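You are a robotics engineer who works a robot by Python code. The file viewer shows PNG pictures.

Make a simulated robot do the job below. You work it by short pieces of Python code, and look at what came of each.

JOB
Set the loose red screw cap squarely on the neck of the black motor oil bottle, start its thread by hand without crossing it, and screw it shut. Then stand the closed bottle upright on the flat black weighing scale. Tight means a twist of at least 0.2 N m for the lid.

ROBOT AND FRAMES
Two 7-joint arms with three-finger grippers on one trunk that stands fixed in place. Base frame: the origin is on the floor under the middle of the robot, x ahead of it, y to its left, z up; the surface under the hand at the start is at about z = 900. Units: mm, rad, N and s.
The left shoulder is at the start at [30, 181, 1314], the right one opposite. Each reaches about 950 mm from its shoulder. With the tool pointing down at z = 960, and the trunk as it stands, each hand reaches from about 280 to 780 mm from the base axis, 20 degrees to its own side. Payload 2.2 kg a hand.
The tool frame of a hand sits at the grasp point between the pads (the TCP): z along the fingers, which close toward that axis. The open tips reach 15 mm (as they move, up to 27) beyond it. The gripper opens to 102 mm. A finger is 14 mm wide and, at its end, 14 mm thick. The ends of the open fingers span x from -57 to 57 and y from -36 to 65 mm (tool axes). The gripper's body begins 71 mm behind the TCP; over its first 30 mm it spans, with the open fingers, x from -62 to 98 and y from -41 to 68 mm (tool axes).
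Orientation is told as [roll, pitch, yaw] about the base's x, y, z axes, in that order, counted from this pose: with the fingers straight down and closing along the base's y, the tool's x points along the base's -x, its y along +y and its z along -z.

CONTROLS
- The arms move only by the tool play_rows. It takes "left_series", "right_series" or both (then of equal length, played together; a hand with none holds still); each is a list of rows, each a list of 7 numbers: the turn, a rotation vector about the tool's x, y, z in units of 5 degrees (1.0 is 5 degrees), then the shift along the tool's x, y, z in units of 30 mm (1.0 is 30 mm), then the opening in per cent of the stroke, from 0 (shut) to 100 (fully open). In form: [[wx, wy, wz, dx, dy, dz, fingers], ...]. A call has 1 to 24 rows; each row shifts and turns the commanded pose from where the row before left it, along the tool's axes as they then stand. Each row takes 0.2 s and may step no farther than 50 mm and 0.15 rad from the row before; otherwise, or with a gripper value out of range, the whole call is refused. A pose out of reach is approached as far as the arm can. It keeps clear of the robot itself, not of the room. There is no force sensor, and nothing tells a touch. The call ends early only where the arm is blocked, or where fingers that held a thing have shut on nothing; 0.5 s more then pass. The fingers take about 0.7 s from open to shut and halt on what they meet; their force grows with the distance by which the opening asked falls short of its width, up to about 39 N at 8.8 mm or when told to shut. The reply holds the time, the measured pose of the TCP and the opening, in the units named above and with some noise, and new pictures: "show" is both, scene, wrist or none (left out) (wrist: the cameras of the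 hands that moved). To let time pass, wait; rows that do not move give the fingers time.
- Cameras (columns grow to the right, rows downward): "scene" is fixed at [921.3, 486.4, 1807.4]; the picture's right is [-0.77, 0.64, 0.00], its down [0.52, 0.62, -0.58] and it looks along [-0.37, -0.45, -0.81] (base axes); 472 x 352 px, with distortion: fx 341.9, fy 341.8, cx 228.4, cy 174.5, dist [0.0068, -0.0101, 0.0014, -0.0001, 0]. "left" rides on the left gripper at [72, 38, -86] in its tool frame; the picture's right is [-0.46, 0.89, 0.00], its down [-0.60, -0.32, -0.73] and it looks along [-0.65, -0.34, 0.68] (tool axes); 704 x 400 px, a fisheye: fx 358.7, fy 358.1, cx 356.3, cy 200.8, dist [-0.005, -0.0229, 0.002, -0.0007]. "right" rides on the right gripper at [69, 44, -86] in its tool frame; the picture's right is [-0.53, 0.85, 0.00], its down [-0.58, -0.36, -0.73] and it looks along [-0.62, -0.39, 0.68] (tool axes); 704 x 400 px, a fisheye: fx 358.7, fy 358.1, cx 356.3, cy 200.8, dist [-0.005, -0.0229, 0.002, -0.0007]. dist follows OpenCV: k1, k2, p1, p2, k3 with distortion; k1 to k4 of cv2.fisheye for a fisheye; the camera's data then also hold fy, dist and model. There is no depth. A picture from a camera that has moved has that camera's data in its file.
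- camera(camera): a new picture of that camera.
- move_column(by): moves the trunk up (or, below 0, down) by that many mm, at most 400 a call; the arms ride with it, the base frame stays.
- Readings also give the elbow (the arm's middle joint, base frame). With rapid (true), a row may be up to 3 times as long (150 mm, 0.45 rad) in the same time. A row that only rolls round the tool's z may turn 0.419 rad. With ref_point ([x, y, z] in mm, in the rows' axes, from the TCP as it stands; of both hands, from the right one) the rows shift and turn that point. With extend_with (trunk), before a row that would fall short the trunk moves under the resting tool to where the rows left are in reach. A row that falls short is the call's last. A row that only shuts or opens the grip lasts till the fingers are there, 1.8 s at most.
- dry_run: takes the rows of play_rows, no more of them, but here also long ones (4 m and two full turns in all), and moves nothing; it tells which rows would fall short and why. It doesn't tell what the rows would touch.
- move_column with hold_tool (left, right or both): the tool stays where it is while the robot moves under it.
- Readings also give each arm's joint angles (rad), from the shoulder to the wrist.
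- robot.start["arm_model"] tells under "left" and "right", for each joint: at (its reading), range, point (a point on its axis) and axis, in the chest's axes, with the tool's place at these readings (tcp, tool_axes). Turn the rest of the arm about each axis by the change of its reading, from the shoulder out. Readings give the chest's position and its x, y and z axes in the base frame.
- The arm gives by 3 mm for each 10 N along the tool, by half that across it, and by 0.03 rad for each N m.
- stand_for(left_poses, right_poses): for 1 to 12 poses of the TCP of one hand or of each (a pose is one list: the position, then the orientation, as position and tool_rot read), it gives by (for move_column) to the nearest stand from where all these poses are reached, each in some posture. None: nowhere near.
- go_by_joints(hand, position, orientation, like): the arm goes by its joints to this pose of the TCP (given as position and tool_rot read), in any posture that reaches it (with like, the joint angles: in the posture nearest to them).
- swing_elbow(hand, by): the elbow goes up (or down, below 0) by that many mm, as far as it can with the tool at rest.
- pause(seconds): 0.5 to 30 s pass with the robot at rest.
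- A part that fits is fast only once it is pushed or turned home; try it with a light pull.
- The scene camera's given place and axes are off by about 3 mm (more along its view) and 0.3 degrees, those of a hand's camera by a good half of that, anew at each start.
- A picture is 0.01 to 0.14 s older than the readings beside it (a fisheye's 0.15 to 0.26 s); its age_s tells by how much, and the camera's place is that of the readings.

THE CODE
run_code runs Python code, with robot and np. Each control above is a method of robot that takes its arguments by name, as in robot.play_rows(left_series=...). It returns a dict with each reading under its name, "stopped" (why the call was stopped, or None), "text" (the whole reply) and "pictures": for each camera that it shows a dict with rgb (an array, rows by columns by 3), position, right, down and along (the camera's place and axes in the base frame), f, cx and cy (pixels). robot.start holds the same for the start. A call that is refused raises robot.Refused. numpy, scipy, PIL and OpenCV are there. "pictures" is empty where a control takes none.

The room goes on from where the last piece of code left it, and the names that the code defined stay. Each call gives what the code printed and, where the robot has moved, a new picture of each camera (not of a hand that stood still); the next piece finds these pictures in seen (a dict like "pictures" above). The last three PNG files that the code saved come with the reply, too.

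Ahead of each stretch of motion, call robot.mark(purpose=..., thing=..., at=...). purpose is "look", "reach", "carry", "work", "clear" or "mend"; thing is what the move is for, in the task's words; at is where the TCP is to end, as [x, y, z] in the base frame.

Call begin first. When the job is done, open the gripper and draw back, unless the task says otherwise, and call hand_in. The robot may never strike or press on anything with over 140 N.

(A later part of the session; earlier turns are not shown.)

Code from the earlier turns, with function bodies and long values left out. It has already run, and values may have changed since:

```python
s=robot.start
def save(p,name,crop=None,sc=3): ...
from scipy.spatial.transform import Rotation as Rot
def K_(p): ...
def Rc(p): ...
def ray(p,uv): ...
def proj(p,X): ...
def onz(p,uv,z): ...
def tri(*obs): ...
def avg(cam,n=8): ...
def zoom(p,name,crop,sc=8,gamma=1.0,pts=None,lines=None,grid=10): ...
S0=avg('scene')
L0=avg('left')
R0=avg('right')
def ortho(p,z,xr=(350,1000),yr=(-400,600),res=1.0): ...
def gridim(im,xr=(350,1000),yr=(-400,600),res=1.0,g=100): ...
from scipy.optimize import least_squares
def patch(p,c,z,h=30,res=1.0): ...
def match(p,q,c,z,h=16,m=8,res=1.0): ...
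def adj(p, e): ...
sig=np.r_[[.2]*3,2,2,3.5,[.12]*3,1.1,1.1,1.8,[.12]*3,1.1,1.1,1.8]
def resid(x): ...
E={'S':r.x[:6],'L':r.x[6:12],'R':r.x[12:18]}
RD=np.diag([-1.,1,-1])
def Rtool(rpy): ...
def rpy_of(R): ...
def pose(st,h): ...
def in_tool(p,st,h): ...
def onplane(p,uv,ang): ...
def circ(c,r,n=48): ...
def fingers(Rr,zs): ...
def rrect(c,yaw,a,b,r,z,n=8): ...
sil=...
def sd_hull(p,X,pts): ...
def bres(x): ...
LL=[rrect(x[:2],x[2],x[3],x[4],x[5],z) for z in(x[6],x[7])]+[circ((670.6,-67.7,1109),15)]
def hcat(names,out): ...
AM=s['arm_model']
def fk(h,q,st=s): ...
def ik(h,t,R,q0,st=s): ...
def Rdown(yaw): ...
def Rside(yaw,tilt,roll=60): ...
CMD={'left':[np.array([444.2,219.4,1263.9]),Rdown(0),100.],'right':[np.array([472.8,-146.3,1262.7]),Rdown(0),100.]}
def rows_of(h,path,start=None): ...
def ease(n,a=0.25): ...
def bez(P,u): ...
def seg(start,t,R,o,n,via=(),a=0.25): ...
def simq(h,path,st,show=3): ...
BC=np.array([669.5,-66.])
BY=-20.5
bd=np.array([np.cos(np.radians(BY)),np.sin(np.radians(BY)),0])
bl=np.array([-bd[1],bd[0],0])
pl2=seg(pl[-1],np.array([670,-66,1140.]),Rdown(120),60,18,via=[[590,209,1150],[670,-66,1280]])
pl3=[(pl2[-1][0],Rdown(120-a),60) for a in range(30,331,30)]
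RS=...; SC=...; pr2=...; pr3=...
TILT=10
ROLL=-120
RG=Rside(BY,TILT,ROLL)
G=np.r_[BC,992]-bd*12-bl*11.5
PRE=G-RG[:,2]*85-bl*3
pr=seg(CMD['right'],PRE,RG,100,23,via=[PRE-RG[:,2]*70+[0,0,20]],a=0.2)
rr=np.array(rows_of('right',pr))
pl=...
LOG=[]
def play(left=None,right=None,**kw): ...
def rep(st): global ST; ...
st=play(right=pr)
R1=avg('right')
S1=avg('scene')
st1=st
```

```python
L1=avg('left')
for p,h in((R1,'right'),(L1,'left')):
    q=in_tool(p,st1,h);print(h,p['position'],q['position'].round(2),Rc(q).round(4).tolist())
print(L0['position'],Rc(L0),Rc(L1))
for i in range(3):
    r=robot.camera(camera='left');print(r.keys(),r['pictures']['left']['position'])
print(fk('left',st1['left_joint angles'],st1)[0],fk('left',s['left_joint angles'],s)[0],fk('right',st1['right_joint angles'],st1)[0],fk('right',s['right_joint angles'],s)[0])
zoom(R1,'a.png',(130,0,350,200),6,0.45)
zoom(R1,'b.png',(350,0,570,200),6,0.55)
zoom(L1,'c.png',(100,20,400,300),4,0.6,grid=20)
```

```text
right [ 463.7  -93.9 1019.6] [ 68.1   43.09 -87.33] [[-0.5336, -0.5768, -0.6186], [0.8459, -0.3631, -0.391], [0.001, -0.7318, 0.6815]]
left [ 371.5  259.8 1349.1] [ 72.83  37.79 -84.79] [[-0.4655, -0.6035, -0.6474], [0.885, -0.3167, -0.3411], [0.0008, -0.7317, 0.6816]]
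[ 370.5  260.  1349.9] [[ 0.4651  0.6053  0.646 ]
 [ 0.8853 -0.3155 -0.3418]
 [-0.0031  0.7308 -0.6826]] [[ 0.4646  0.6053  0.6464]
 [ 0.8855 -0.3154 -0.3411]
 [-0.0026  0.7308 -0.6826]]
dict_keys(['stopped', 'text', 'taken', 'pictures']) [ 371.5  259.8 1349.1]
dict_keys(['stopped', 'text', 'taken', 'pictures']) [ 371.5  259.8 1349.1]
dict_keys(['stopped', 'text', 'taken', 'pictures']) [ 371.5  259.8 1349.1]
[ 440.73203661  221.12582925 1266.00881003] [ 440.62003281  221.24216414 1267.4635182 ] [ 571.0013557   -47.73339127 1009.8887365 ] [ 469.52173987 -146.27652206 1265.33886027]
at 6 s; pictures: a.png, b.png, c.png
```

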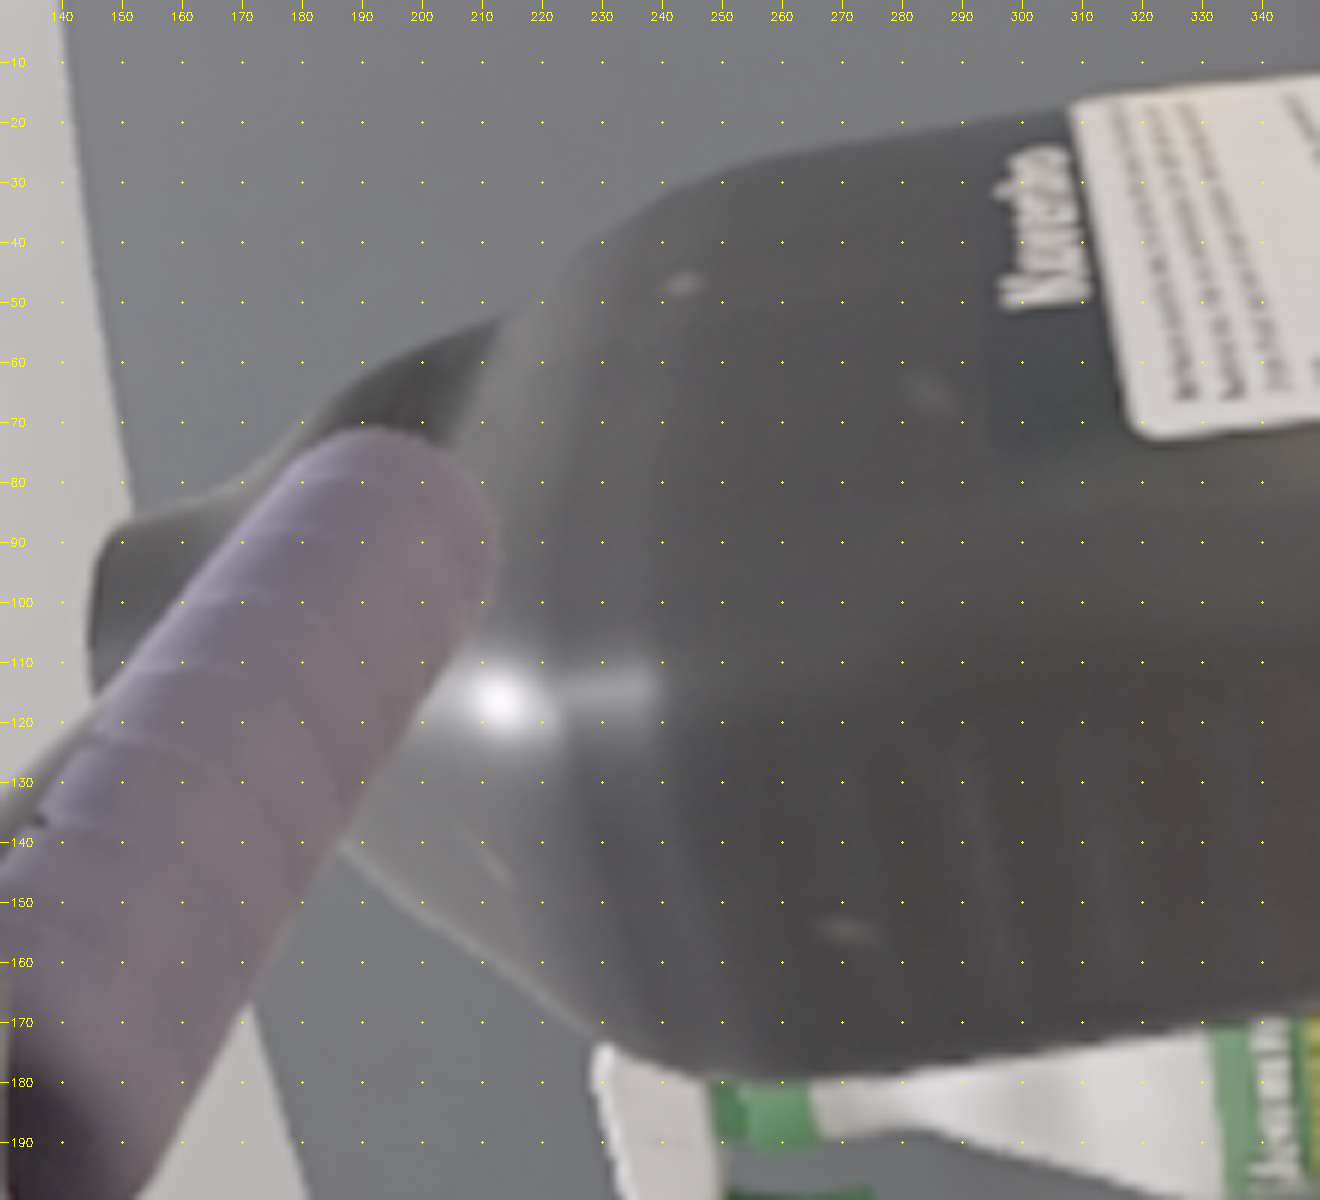

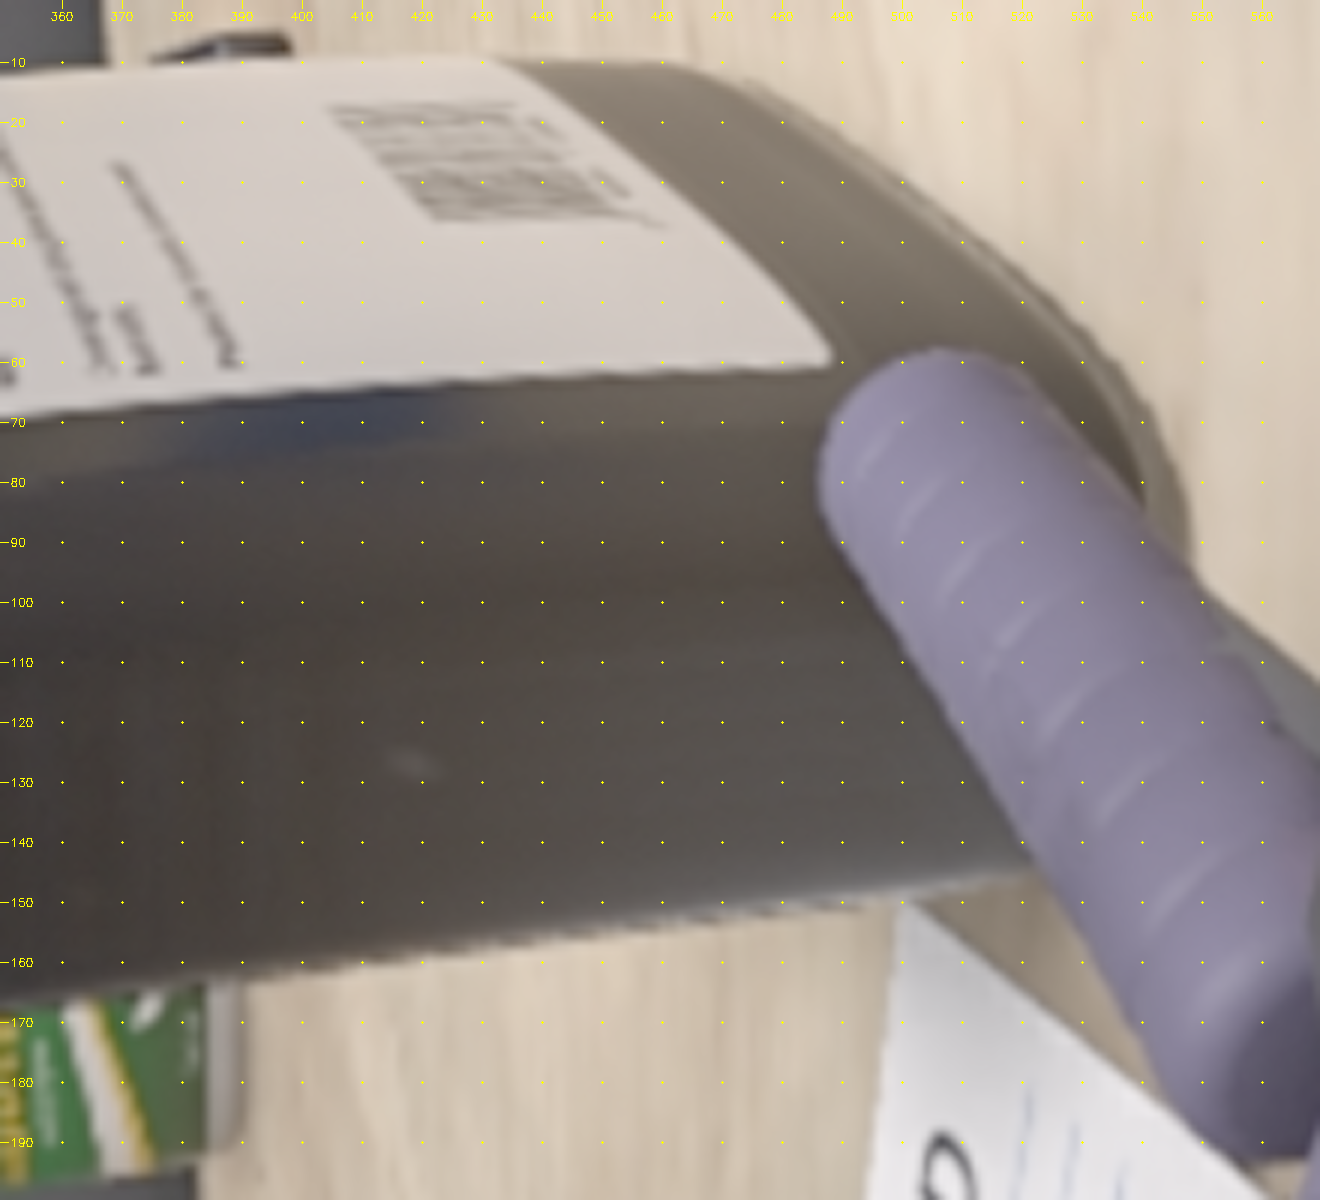

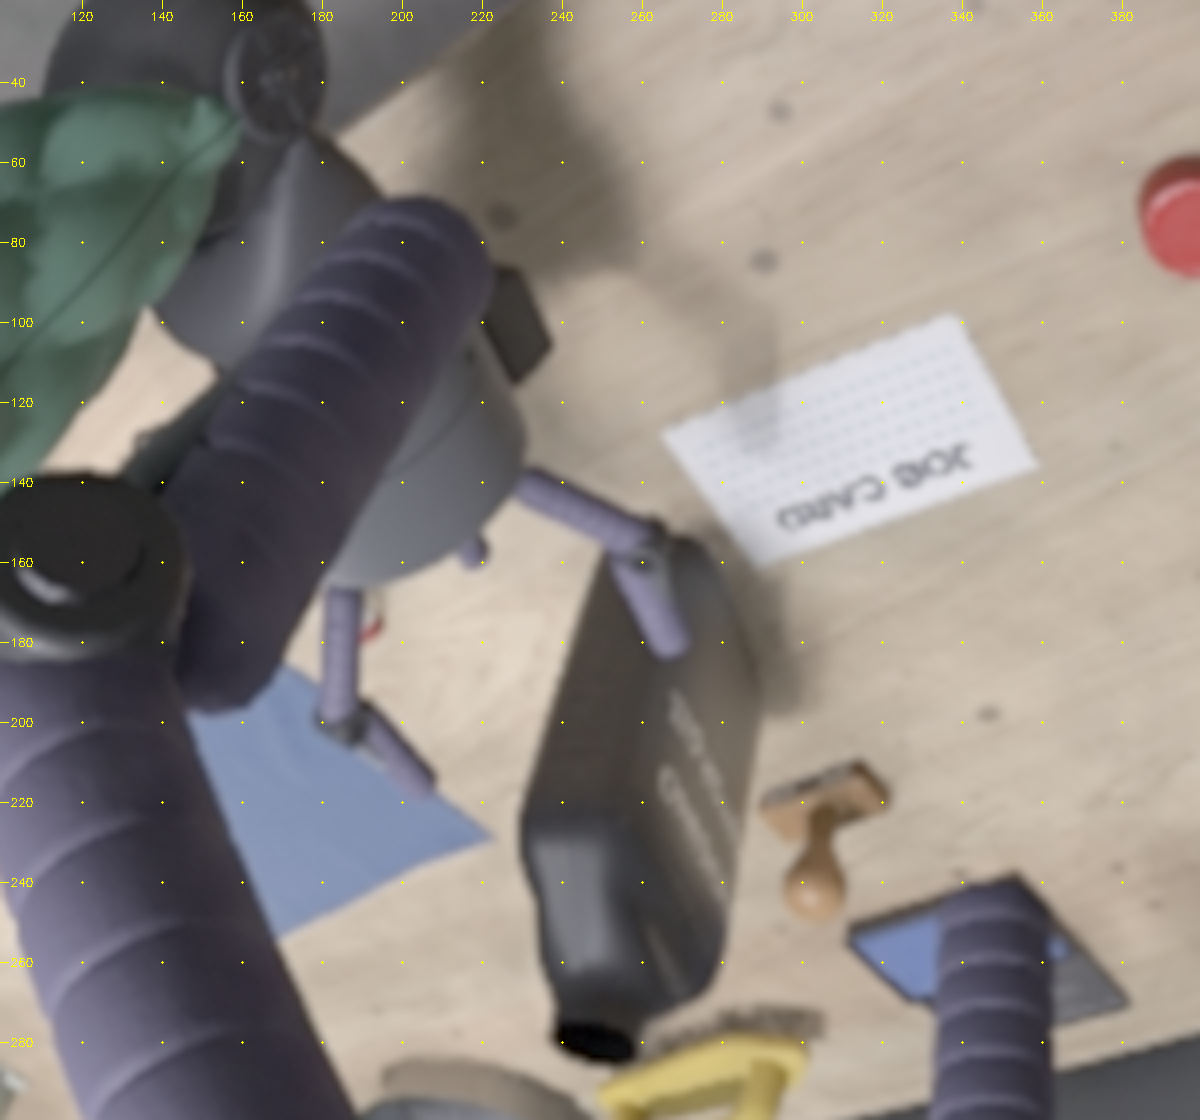

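```python
from scipy.ndimage import map_coordinates, gaussian_filter1d
def mount(h):
    az=np.radians(27.75 if h=='left' else 32.25);el=np.arctan2(0.6816,0.7317)
    rad=np.array([np.cos(az),np.sin(az),0]);z=np.array([0,0,1.])
    right=np.array([-np.sin(az),np.cos(az),0]);along=-rad*np.cos(el)+z*np.sin(el);down=np.cross(along,right)
    return 81.7*rad-86*z,np.array([right,down,along]).T
def tcp_of(p,h):
    c,Rm=mount(h);U,_,Vt=np.linalg.svd(Rc(p));R=U@Vt@Rm.T
    return np.array(p['position'])-R@c,R
def toolcam(p,h):
    c,Rm=mount(h);q=dict(p);q['position']=c;q['right'],q['down'],q['along']=Rm.T;return q
def edge(p,uv,n,w=6,fn=None):
    ts=np.arange(-w,w+.01,.1);P=uv[None]+ts[:,None]*n[None]
    v=np.stack([map_coordinates(p['flt'][...,c],[P[:,1],P[:,0]],order=1) for c in range(3)],1)
    if fn is not None: g=gaussian_filter1d(fn(v),7,order=1)
    else: g=np.linalg.norm(gaussian_filter1d(v,7,axis=0,order=1),axis=1)
    i=g.argmax();return P[i],g[i]*10,ts[i]
def finger_edges(p,h,Rr,e0,zs,skip=()):
    q=adj(toolcam(p,h),e0);out=[]
    for a in(90,-30,210):
        c=Rr*np.array([np.cos(np.radians(a)),np.sin(np.radians(a))]);d=c-q['position'][:2];D=np.linalg.norm(d);d/=D
        for sg in(1,-1):
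            nrm=sg*np.array([-d[1],d[0]])*np.sqrt(1-(7/D)**2)-d*7/D
            outer=(nrm@c/Rr>0.4)
            for z in zs:
                if outer and z<zs[-1]-14: continue
                X=np.r_[c+7*nrm,z];u=proj(q,X);t=proj(q,X+[0,0,1])-u;t/=np.linalg.norm(t)
                pt,g,off=edge(p,u,np.array([-t[1],t[0]]),8)
                if g>5 and abs(off)<7.5: out.append((a,sg,pt))
    return out
def fres(e,Rr,rad,tilt,h,p,ed):
    q=adj(toolcam(p,h),e);D=ray(q,[x[2] for x in ed]);out=[]
    for (a,sg,_),d in zip(ed,D):
        u=np.array([np.cos(np.radians(a)),np.sin(np.radians(a)),0]);ax=np.array([0,0,1.])+tilt*u
        n=np.cross(ax,d);n/=np.linalg.norm(n);out.append(abs((q['position']-Rr*u)@n)-rad)
    return np.array(out)
FE={}
for h,p,e0 in(('right',R1,[0,0,0,1,0,2]),('left',L1,[0]*6)):
    ed=finger_edges(p,h,58,e0,np.arange(-20,11,2.));FE[h]=(p,ed)
    f=lambda x:np.r_[fres(x[:6],x[6],x[7],x[8],h,p,ed)/0.2,x[:6]/sig[6:12],(x[6]-58)/.5,(x[7]-7)/.3,x[8]/.005]
    r=least_squares(f,np.r_[e0,58,7,0],loss='soft_l1');print(h,len(ed),r.x.round(2),np.sqrt(np.diag(np.linalg.inv(r.jac.T@r.jac))).round(2),(r.fun[:len(ed)]*.2).round(2))
    zoom(adj(toolcam(p,h),r.x[:6]),h+'.png',(110,40,590,360),3,0.6,grid=0,lines=fingers(r.x[6],(15,-20)),pts=[x[2] for x in ed])
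print(tcp_of(L0,'left'),tcp_of(L1,'left'),tcp_of(R0,'right'),tcp_of(R1,'right')[0],CMD['right'][0])
```

```text
right 75 [ 1.000e-02  4.000e-02 -1.300e-01  1.490e+00  6.500e-01  4.490e+00
  5.786e+01  6.940e+00 -2.000e-02] [0.12 0.11 0.13 0.25 1.36 1.64 0.51 0.07 0.01] [-0.15 -0.04 -0.2  -0.11 -0.    0.02 -0.01  0.05  0.08 -0.04  0.06  0.12
  0.01  0.05  0.12  0.04  0.09  0.83 -2.01  0.39  0.02  0.05 -0.02 -0.
  0.01 -0.04 -0.04  0.    0.01  0.01  0.01 -0.06  0.38  3.28 -0.05 -0.13
 -0.23 -0.13 -0.11 -0.08 -0.02  2.01  1.77 -0.14 -0.05 -0.09 -0.04  0.
  0.05  0.1   0.14  0.15  0.15  0.02  0.03 -0.1  -0.14 -0.   -0.09 -0.2
 -0.17 -0.13 -0.1  -0.11 -0.2  -0.47 -0.48 -0.62  0.55  0.55  0.59 -1.16
  0.63  0.22  0.21]
left 67 [ 3.000e-02 -1.000e-02 -3.400e-01  1.250e+00  8.000e-02  5.500e-01
  5.696e+01  6.740e+00 -3.000e-02] [0.13 0.1  0.16 0.22 1.06 1.67 0.94 0.11 0.01] [-0.22 -0.21  0.05  0.06  0.11  0.18  0.02  0.04  0.06  0.02  0.12  3.7
  3.97  0.28  0.09 -0.34  1.39  2.21 -0.43 -1.35 -0.49  0.14  0.07  0.01
  0.03  0.09 -0.11 -0.02 -0.14 -0.16 -0.16 -0.37  1.17  1.15  0.04  0.16
  0.13  0.02  0.12  0.01 -0.11 -0.09  0.01 -0.2  -0.23  1.13 -0.07 -0.23
  0.15 -0.02 -0.29 -0.09 -0.07 -0.14 -0.08 -0.01 -0.13 -0.11 -0.09 -0.16
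 -0.05  0.02 -0.14 -0.08 -0.01  4.02  2.59]
(array([ 442.60074999,  221.81828197, 1263.79234494]), array([[-9.99996433e-01, -5.74438533e-04, -2.60853623e-03],
       [-5.68911583e-04,  9.99997593e-01, -2.11904154e-03],
       [ 2.60974721e-03, -2.11754996e-03, -9.99994353e-01]])) (array([ 443.64504945,  221.69752328, 1262.99434915]), array([[-0.99999655, -0.00116648, -0.0023554 ],
       [-0.00116248,  0.99999789, -0.00169654],
       [ 0.00235737, -0.0016938 , -0.99999579]])) (array([ 472.69125236, -145.94645986, 1262.49218438]), array([[-9.99999296e-01,  9.17938737e-04, -7.51666351e-04],
       [ 9.18696456e-04,  9.99999070e-01, -1.00832851e-03],
       [ 7.50740067e-04, -1.00901835e-03, -9.99999209e-01]])) [ 572.15670928  -47.29619036 1007.93307496] [ 574.77435381  -46.06386791 1006.7600951 ]
at 6 s; pictures: right.png, left.png
```

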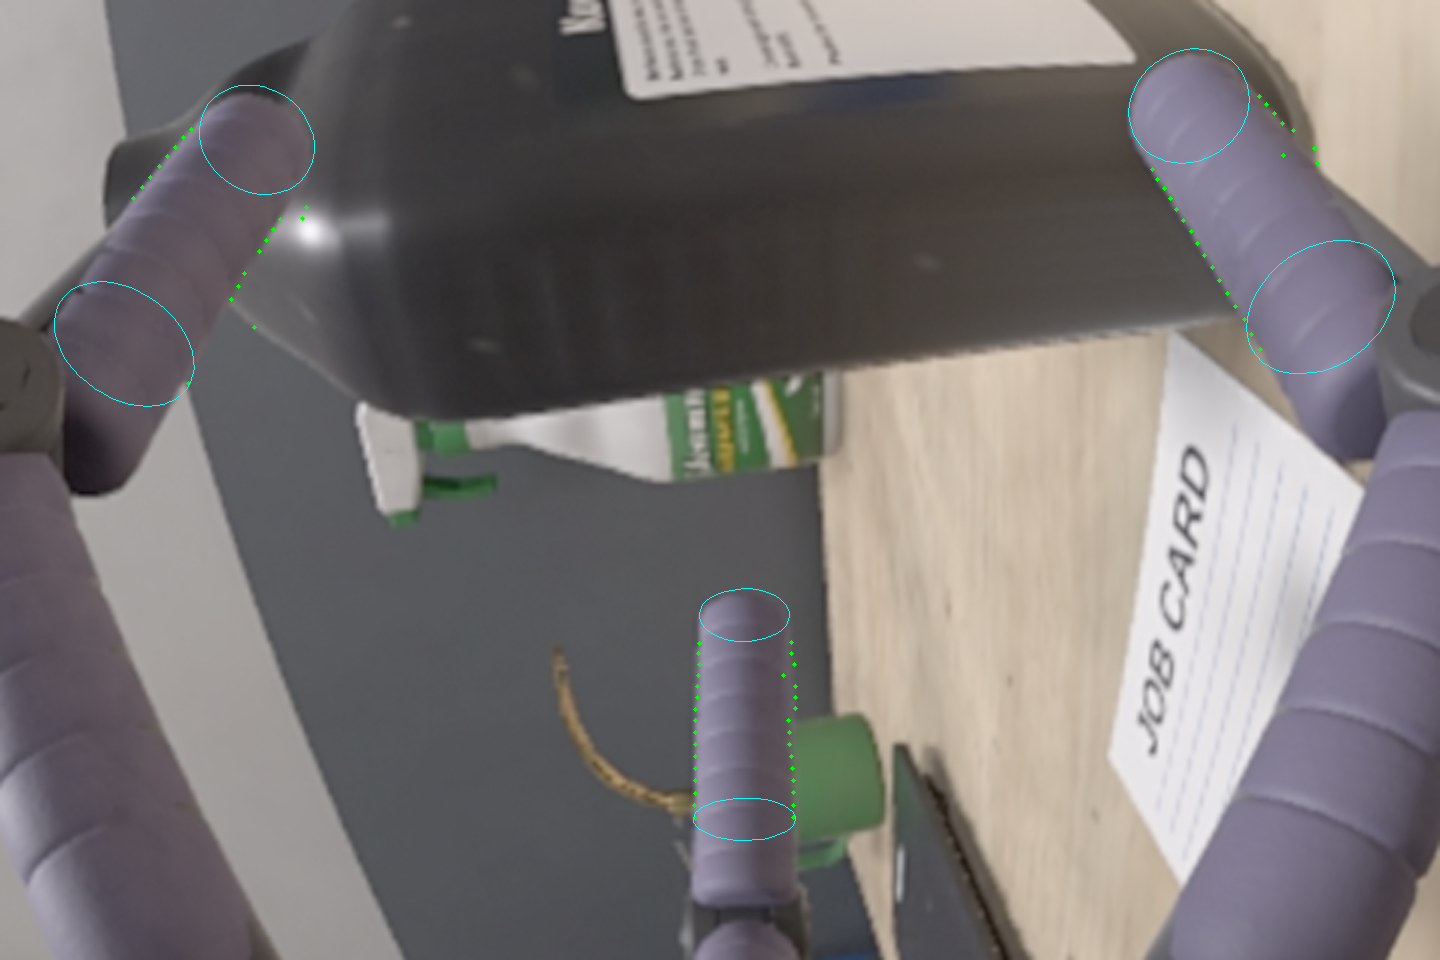

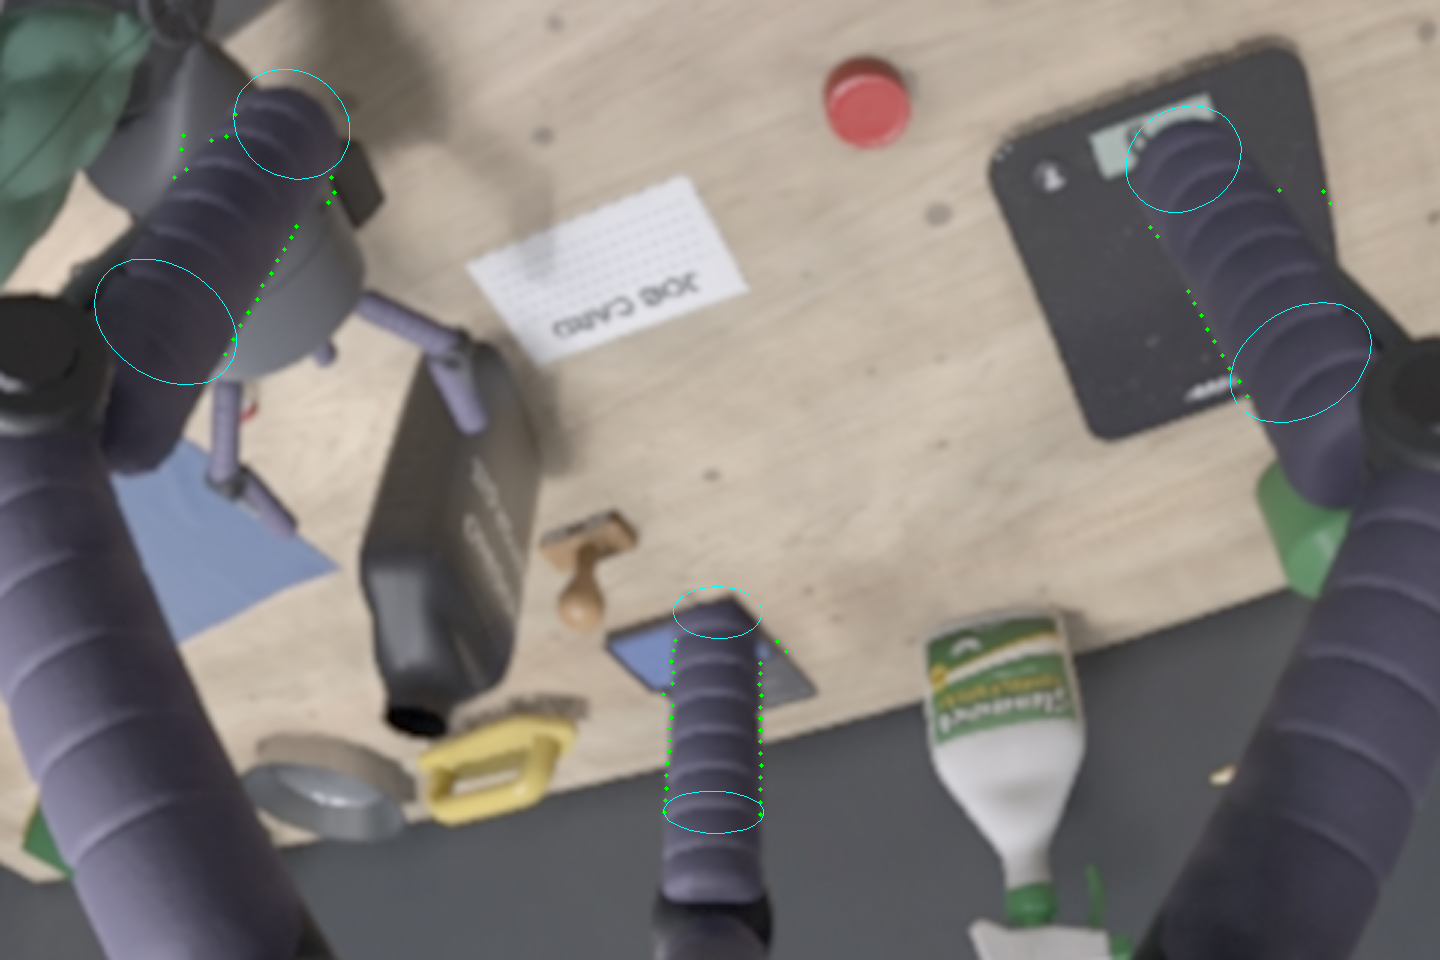

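```python
sil['R1']=[(260,25),(290,19.3),(330,13.7),(370,10.3),(410,9.2),(450,9.7),(466,11),(480,18),(500,32),(520,48.5),(532,62),(540,80),(515,145.5),(480,149.6),(440,155.5),(400,161),(350,167.6),(310,174),(275,179.3)]
def body(x):
    cx,cy,yaw,a,b,r,z0,z1,tp=x[:9]
    return [rrect((cx,cy),yaw,a-4,b-4,r-4,z0),rrect((cx,cy),yaw,a-1.2,b-1.2,r-1.2,z0+2),rrect((cx,cy),yaw,a,b,r,z0+7),rrect((cx,cy),yaw,a-tp,b-tp*b/a,r,z1)]
def resid2(x):
    E={'S':x[:6],'L':x[6:12],'R':x[12:18]};b=x[19:28]
    out=[resid(x[:19]),[(x[9]-1.25)/.3,(x[15]-1.5)/.3,(x[17]-x[11]-3.9)/.7,(x[16]-x[10]-.5)/1,(b[6]-x[18])/.5,(b[7]-1053)/3]]
    X=np.concatenate(body(b))
    for k,p,e,w in(('S',S0,'S',.4),('L',L0,'L',.7),('R',R0,'R',1),('R1',R1,'R',1.5)): out.append(sd_hull(adj(p,E[e]),X,sil[k])/w)
    return np.concatenate(out)
def lsq(f,x0,step=0.02,**k):
    def jac(x):
        J=[]
        for i in range(len(x)):
            d=np.zeros(len(x));d[i]=step;J.append((f(x+d)-f(x-d))/(2*step))
        return np.array(J).T
    r=least_squares(f,x0,jac=jac,**k);r.sd=np.sqrt(np.diag(np.linalg.pinv(r.jac.T@r.jac)));return r
np.set_printoptions(suppress=True,linewidth=160)
r=lsq(resid2,np.r_[E['S'],E['L'],E['R'],901,669.5,-66,-20.5,57,27.5,18,901,1053,0]);print(r.x.round(2),r.sd.round(2),r.fun[-59:].round(1),sep='\n')
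E={'S':r.x[:6],'L':r.x[6:12],'R':r.x[12:18]};ZT=r.x[18];BOT=r.x[19:28]
Sa,La,Ra,R1a=adj(S0,E['S']),adj(L0,E['L']),adj(R0,E['R']),adj(R1,E['R'])
nk=tri((Sa,(169.6,147.2)),(La,(248.8,279.8)));print(nk,tri((Sa,(257,233.5)),(La,(399.8,76))))
LL=body(BOT)+[circ(nk[0],15)]
zoom(R1a,'a.png',(100,0,600,250),3,0.5,grid=0,lines=LL)
t,R=tcp_of(R1,'right');FL=[f@R.T+t for f in fingers(58,(14,-25))]
zoom(adj(S1,E['S']),'t1.png',(140,120,260,215),6,0.55,lines=LL+FL);zoom(adj(L1,E['L']),'t2.png',(160,130,315,289),4,0.55,lines=LL+FL);hcat(['t1.png','t2.png'],'b.png')
```

```text
[  -0.19   -0.32    0.06    0.24    1.36    0.     -0.02    0.08    0.2     1.12    1.77   -0.16    0.06   -0.05    0.03    1.33    1.95    3.64  901.81
  671.92  -66.06  -21.54   56.63   27.78   19.31  902.48 1051.4    -0.86]
[0.08 0.08 0.07 1.39 1.5  2.13 0.05 0.07 0.07 0.28 0.55 0.95 0.07 0.07 0.06 0.28 0.54 0.92 0.86 0.89 0.41 0.39 0.5  0.5  1.61 0.87 2.03 0.5 ]
[ 1.3 -0.5  1.5  0.1 -0.7 -0.5 -0.4 -0.  -0.1  0.5  0.6 -0.5 -0.5 -0.1  0.3  1.2 -0.9 -0.3  0.4  0.1  0.4  0.9  1.6  1.2  1.1 -0.8 -0.5 -0.3  2.   1.1  0.4
 -0.1 -0.8  0.5  0.4 -0.6 -0.7 -0.9 -0.2 -0.2  1.7 -0.6 -2.3 -2.6 -1.3  1.   1.5  0.  -0.9 -0.6  0.9  0.5 -0.4  0.2 -0.   0.   0.3 -0.3 -0.5]
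(array([ 671.7,  -64.1, 1111. ]), [array([0., 0.]), array([-0.,  0.])]) (array([591.9, 209.5, 921.3]), [array([0.1, 0.1]), array([-0.2,  0.2])])
at 6 s; pictures: a.png, b.png
```

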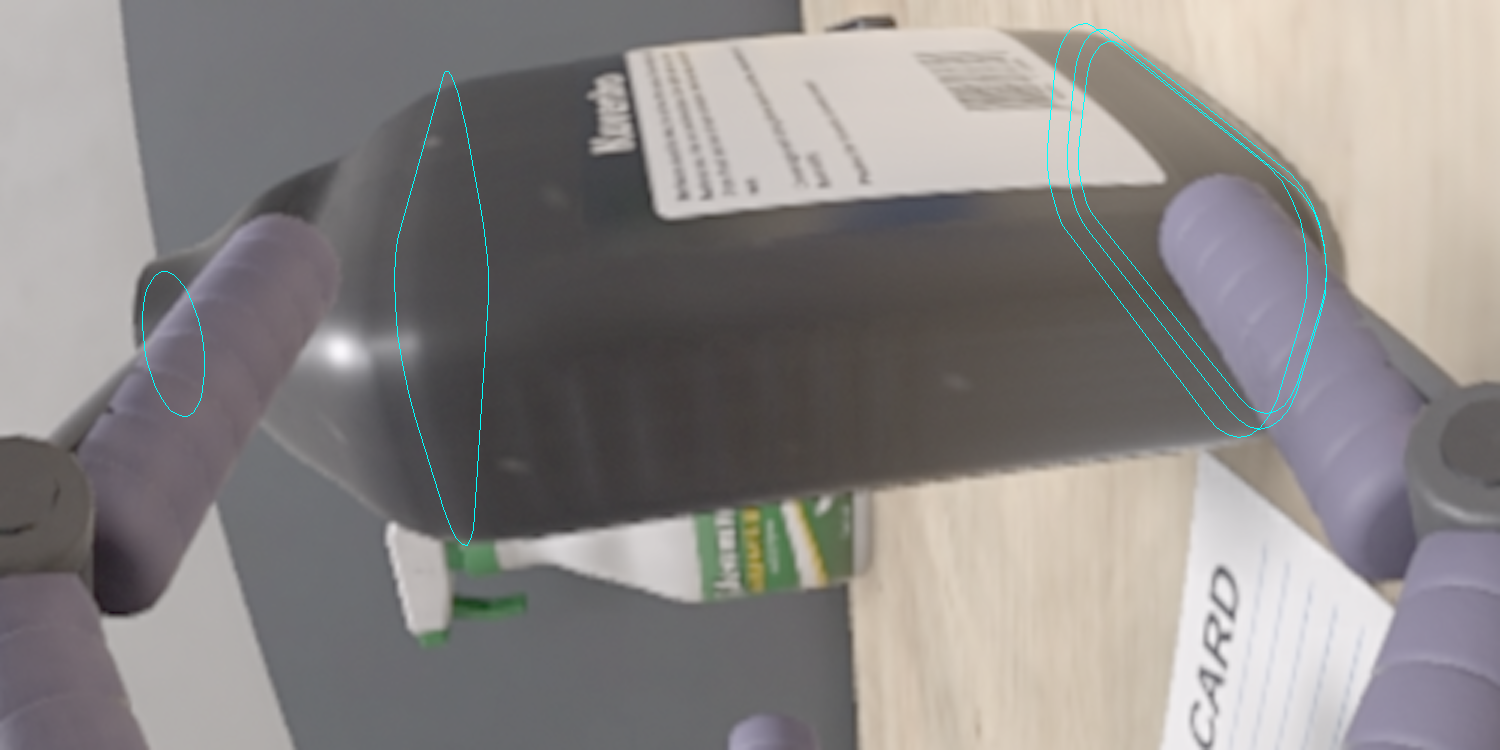

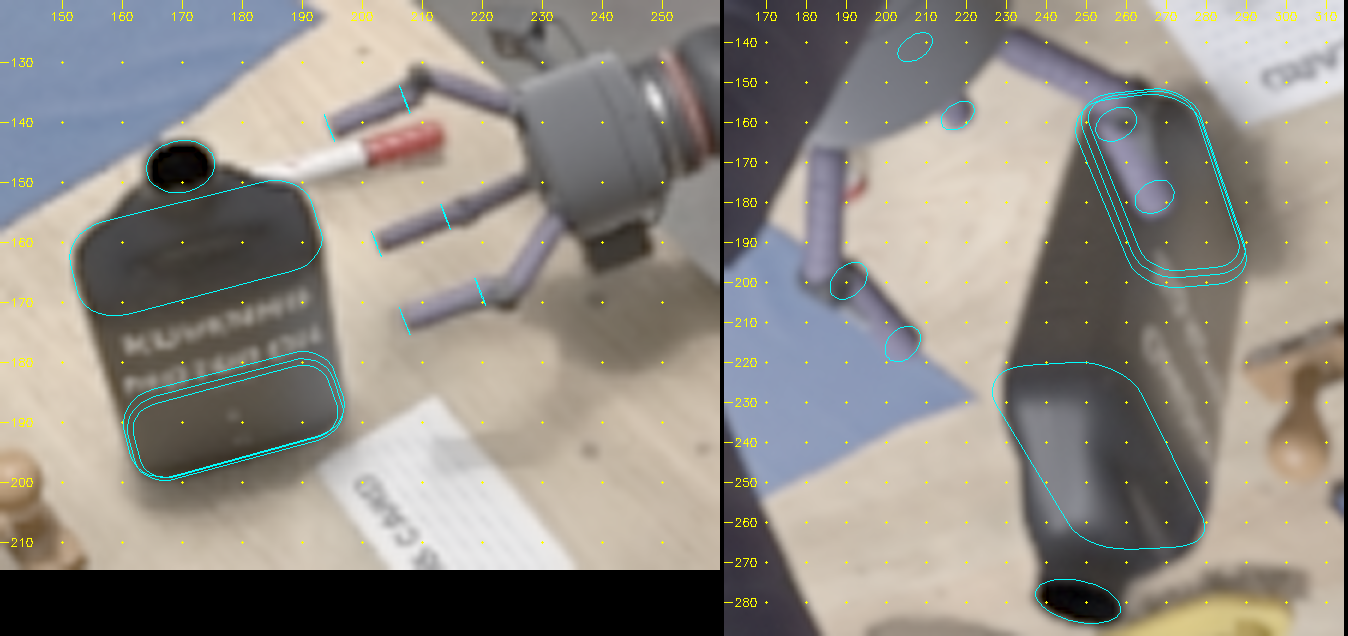

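```python
BC=np.array([672,-66.]);BY=-21.3
bd=np.array([np.cos(np.radians(BY)),np.sin(np.radians(BY)),0]);bl=np.array([-bd[1],bd[0],0])
RG=Rside(BY,TILT,ROLL)
t,R=tcp_of(R1,'right');t2,R2=pose(st1,'right')
print(Rot.from_matrix(R@R2.T).as_rotvec()*1000)
CMD['right']=[.7*t+.3*t2,R,100.]
CMD['left'][0]=np.array([443.5,221.5,1263.5])
G=np.r_[BC,992]-bd*12-bl*11.5
print(G,(CMD['right'][0]-G)@bl)
robot.mark(purpose='reach',thing='black motor oil bottle',at=[float(v) for v in G])
st2=play(right=seg(CMD['right'],G-bl*1.5,RG,100,7))
R2_=avg('right');L2=avg('left');S2=avg('scene')
t,R=tcp_of(R2_,'right');print(t,(t-G)@bl,Rot.from_matrix(R@RG.T).as_rotvec()*1000)
FL=[f@R.T+t for f in fingers(58,(14,-25))]
zoom(adj(R2_,E['R']),'a.png',(0,0,704,400),2,0.5,grid=0,lines=LL)
zoom(adj(S2,E['S']),'t1.png',(140,120,260,215),6,0.55,lines=LL+FL);zoom(adj(L2,E['L']),'t2.png',(180,130,335,289),4,0.55,lines=LL+FL);hcat(['t1.png','t2.png'],'b.png')
```

```text
[-0.41786474 -0.86404784  0.05487707]
[656.64231612 -72.35543435 992.        ] -7.670450804505522
t 7.6 stopped None
left [ 444.3  221.8 1264.2] err [0.8 0.3 0.7] roterr(mrad) [-1.  2.  1.] open 100.0 q [-0.063, 0.019, 0.335, 1.822, -0.412, 1.026, 0.288]
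right [655.9 -71.6 990.5] err [-0.2  2.2 -1.5] roterr(mrad) [-0.7  1.9  6.1] open 99.6 q [-0.195, 1.054, 0.771, 1.176, -2.536, 1.412, 0.641]
[655.65259236 -70.92787832 991.10070627] 0.9705230618316336 [0.08677109 1.1766276  2.54947193]
at 8 s; pictures: scene, right, a.png, b.png
```

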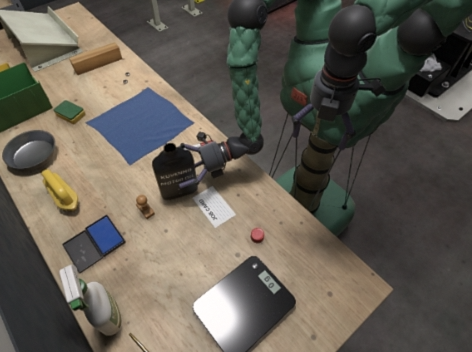

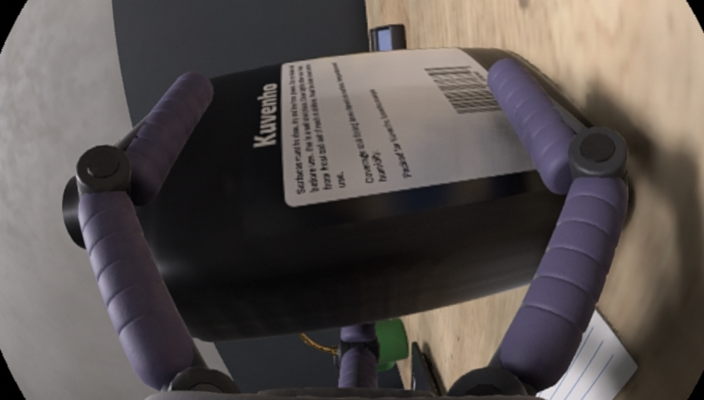

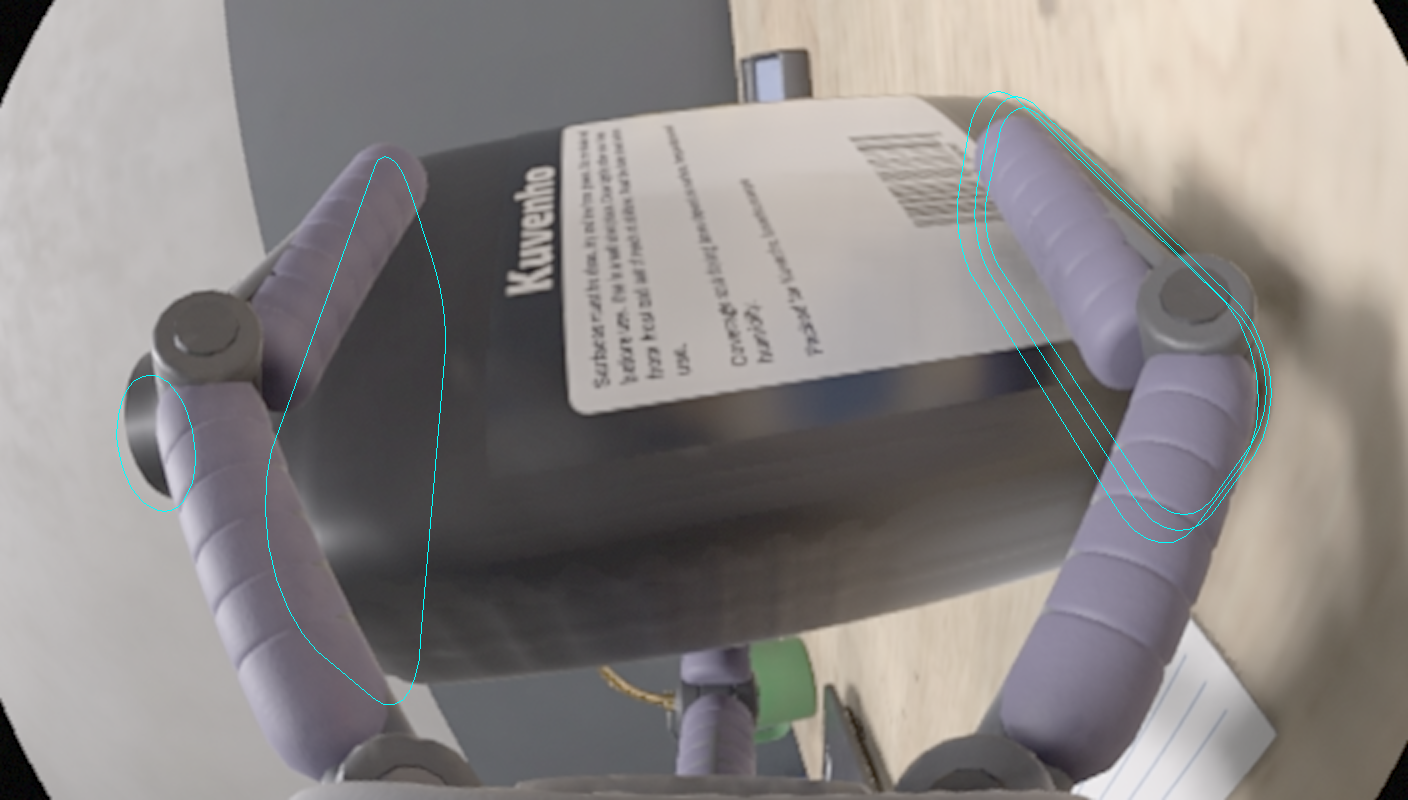

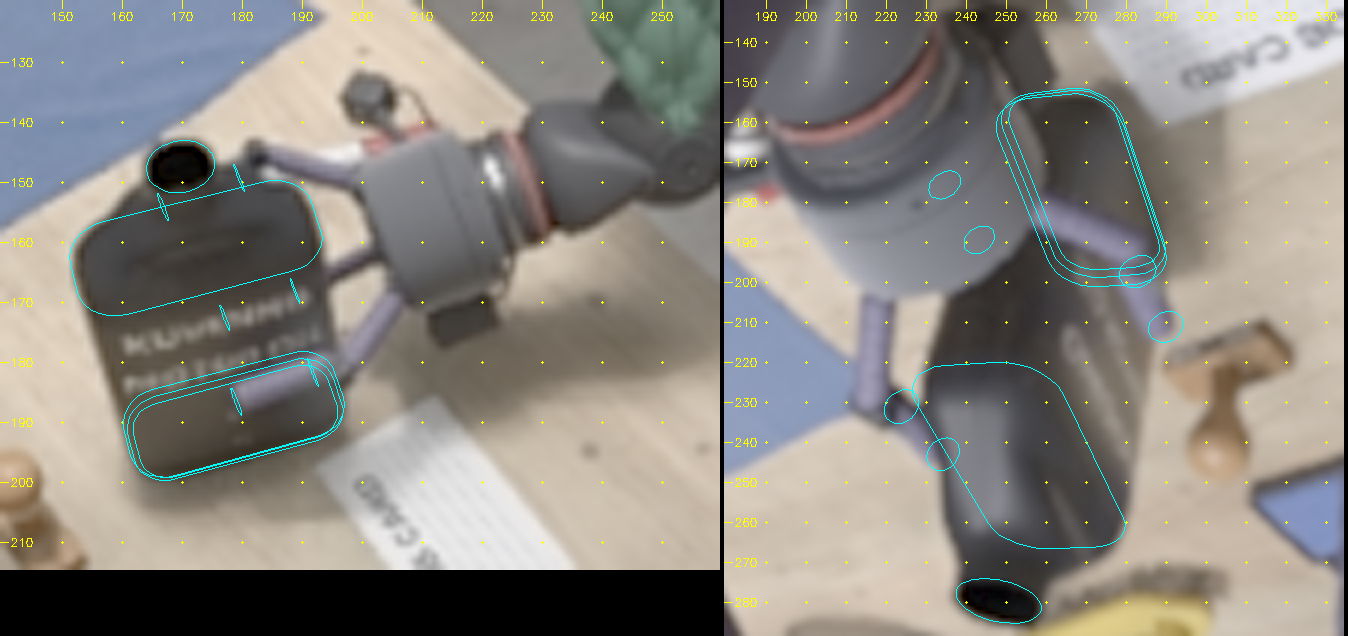

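```python
R2a=adj(R2_,E['R'])
for a,b in(((308.3,16.3),(281,63.5)),((319,73.5),(284.5,208.5)),((433,9),(461,47.5)),((421,36.5),(459,113))):
    X,e=tri((R1a,a),(R2a,b));print(X,e,'along',(X-np.r_[BC,0])@bd,'lat',(X-np.r_[BC,0])@bl,'rel tcp',(X-t)@bl)
X,e=tri((R1a,(490,60.8)),(Ra,(466.3,49.5)));print(X,e,(X-np.r_[BC,0])@bd,(X-np.r_[BC,0])@bl)
```

```text
[ 712.6 -106.2 1012.2] [array([0.8, 0.4]), array([-1.2, -0.6])] along 52.429363304987035 lat -22.705987391736137 rel tcp -12.176510453567769
[ 631.   -74.  1012.2] [array([1.1, 0.3]), array([-1.9, -0.5])] along -35.29333048722368 lat -22.346830270076502 rel tcp -11.817353331908134
[ 710.1 -105.8  927.4] [array([-0.3,  0.2]), array([ 0.4, -0.3])] along 49.95483474383397 lat -23.24143897688436 rel tcp -12.71196203871599
[651.6 -87.3 956.4] [array([ 0.7, -0.4]), array([-1.2,  0.6])] along -11.269249833670736 lat -27.25534824922094 rel tcp -16.72587131105257
[622.1 -76.2 932. ] [array([-0.1, -1.5]), array([ 0.5, -0.3])] -42.78622970569449 -27.629486921974213
at 8 s; pictures: none, as the robot has not moved
```

```python
c=CMD['right']
st3=play(right=[(c[0],c[1],o) for o in(92,86,81,77,73,68,62)])
R3=avg('right');L3=avg('left');S3=avg('scene')
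t,R=tcp_of(R3,'right');print(t,(t-G)@bl,Rot.from_matrix(R@RG.T).as_rotvec()*1000)
FL=[f@R.T+t for f in fingers(st3['right_opening']*.51+7,(22,-20))]
zoom(adj(R3,E['R']),'a.png',(0,0,704,400),2,0.5,grid=0,lines=LL)
zoom(adj(S3,E['S']),'t1.png',(140,120,260,215),6,0.55,lines=LL+FL);zoom(adj(L3,E['L']),'t2.png',(180,130,335,289),4,0.55,lines=LL+FL);hcat(['t1.png','t2.png'],'b.png')
```

```text
t 9.6 stopped None
left [ 444.2  221.9 1264.2] err [0.7 0.4 0.7] roterr(mrad) [-1.  2.  1.] open 100.0 q [-0.063, 0.019, 0.335, 1.822, -0.412, 1.026, 0.288]
right [655.9 -71.8 990.6] err [-0.2  2.  -1.4] roterr(mrad) [ 1.2  5.  -0.9] open 77.8 q [-0.197, 1.054, 0.77, 1.175, -2.527, 1.412, 0.641]
[655.86785118 -72.43791563 989.07908525] -0.35817242479116207 [ 1.53822564  2.89075089 -0.45267402]
at 10 s; pictures: scene, right, a.png, b.png
```

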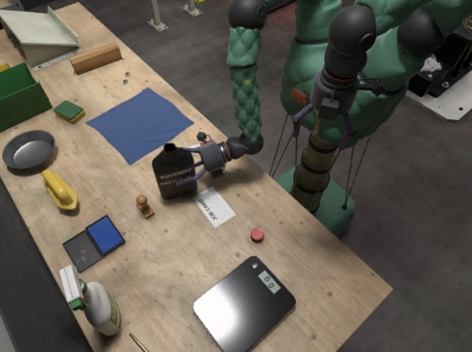

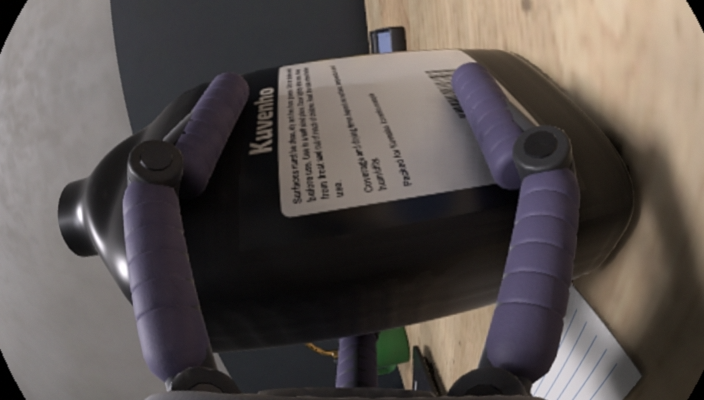

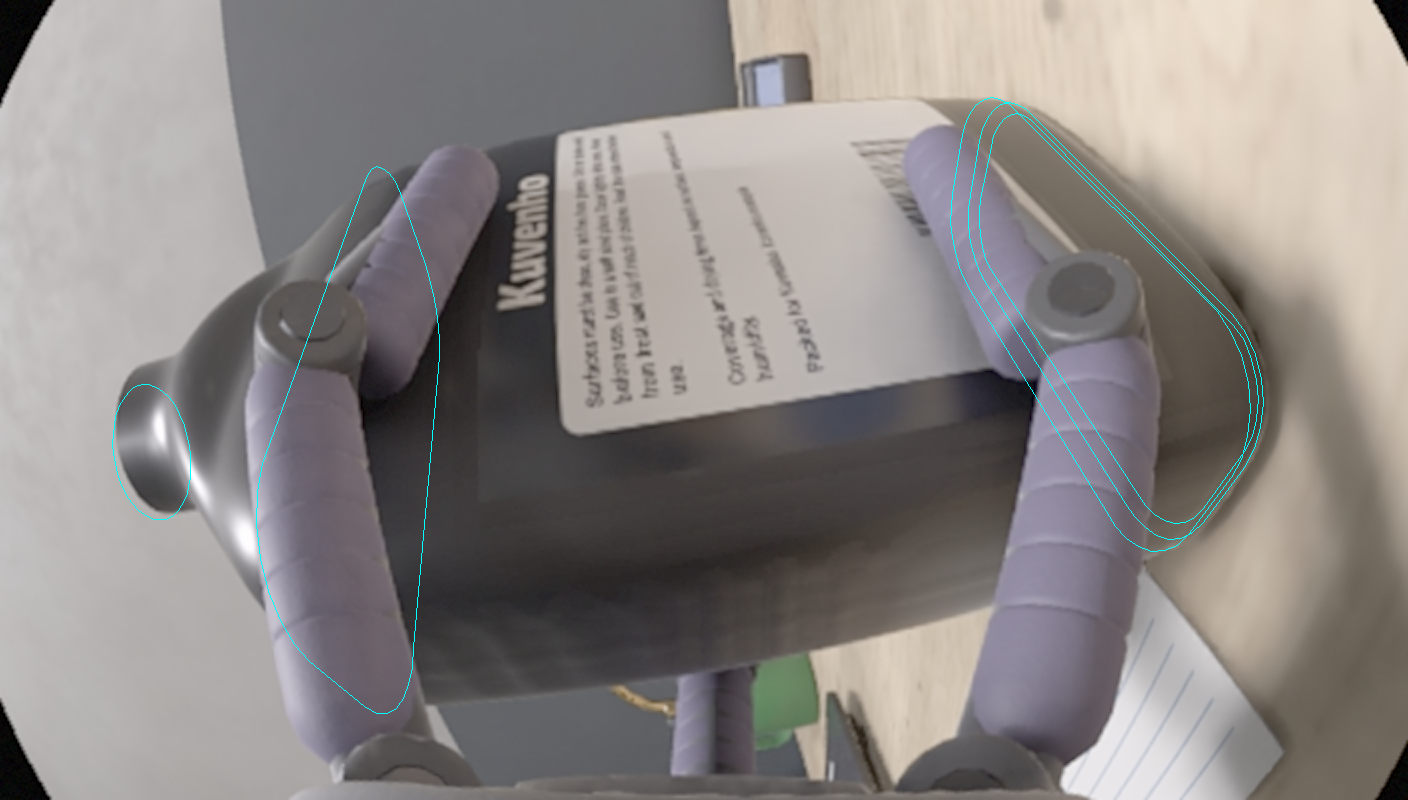

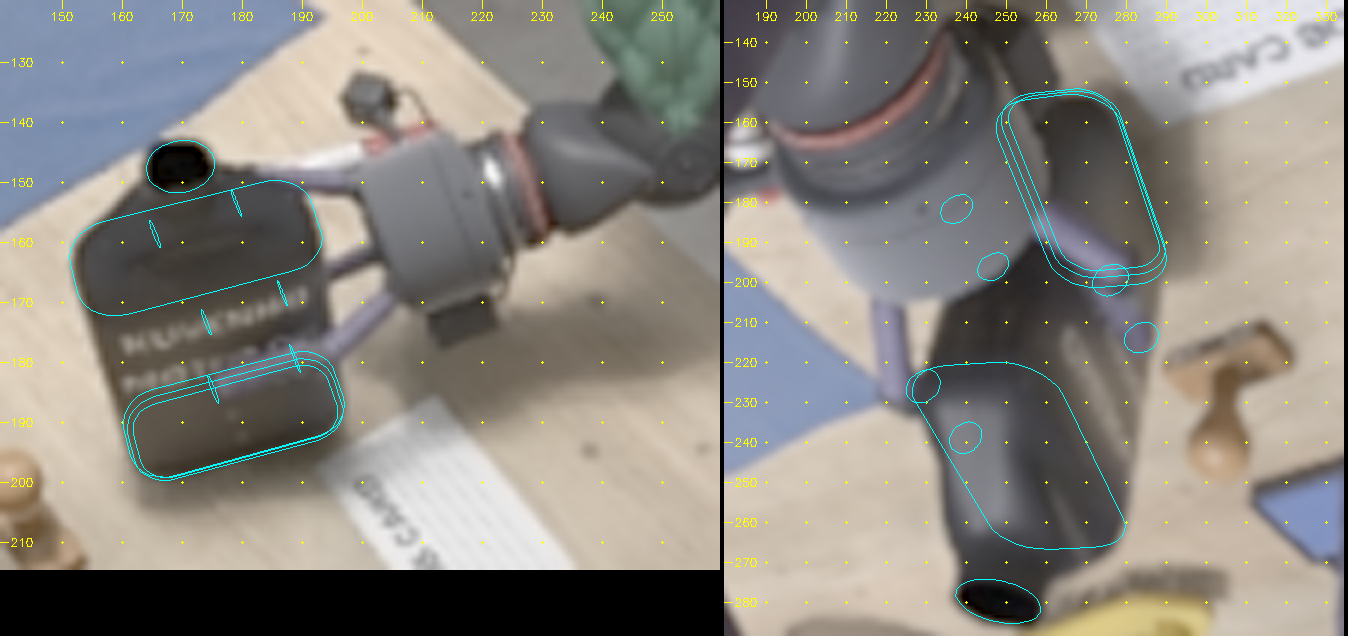

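```python
CAP=np.array([591.5,209.5])
pl=seg(CMD['left'],np.r_[CAP,972],Rdown(75),62,15,via=[np.r_[CAP,1090]])
print(robot.dry_run(left_series=rows_of('left',pl))['text'])
robot.mark(purpose='reach',thing='red screw cap',at=[591.5,209.5,931.])
st4=play(left=pl)
R4=avg('right');L4=avg('left');S4=avg('scene')
t,R=tcp_of(L4,'left');print(t,Rot.from_matrix(R@Rdown(75).T).as_rotvec()*1000)
L4a=adj(L4,E['L']);u=proj(L4a,np.r_[CAP,912]).astype(int)
zoom(L4a,'a.png',(u[0]-70,max(0,u[1]-65),u[0]+70,u[1]+65),8,0.7,lines=[circ((*CAP,z),19) for z in(902,921)])
```

```text
every row is in reach
t 13.7 stopped None
left [589.9 210.  975.5] err [-1.6  0.5  3.5] roterr(mrad) [ 2.2  0.4 -4. ] open 61.3 q [0.112, 0.742, 0.52, 1.218, -0.562, 0.698, 1.635]
right [656.2 -71.7 990.6] err [ 0.1  2.1 -1.4] roterr(mrad) [0.8 3.3 0.1] open 77.8 q [-0.199, 1.052, 0.771, 1.175, -2.527, 1.414, 0.641]
[589.43492592 209.75995929 973.96127459] [ 1.01265615  1.79382942 -2.18765474]
at 14 s; pictures: scene, left, a.png
```

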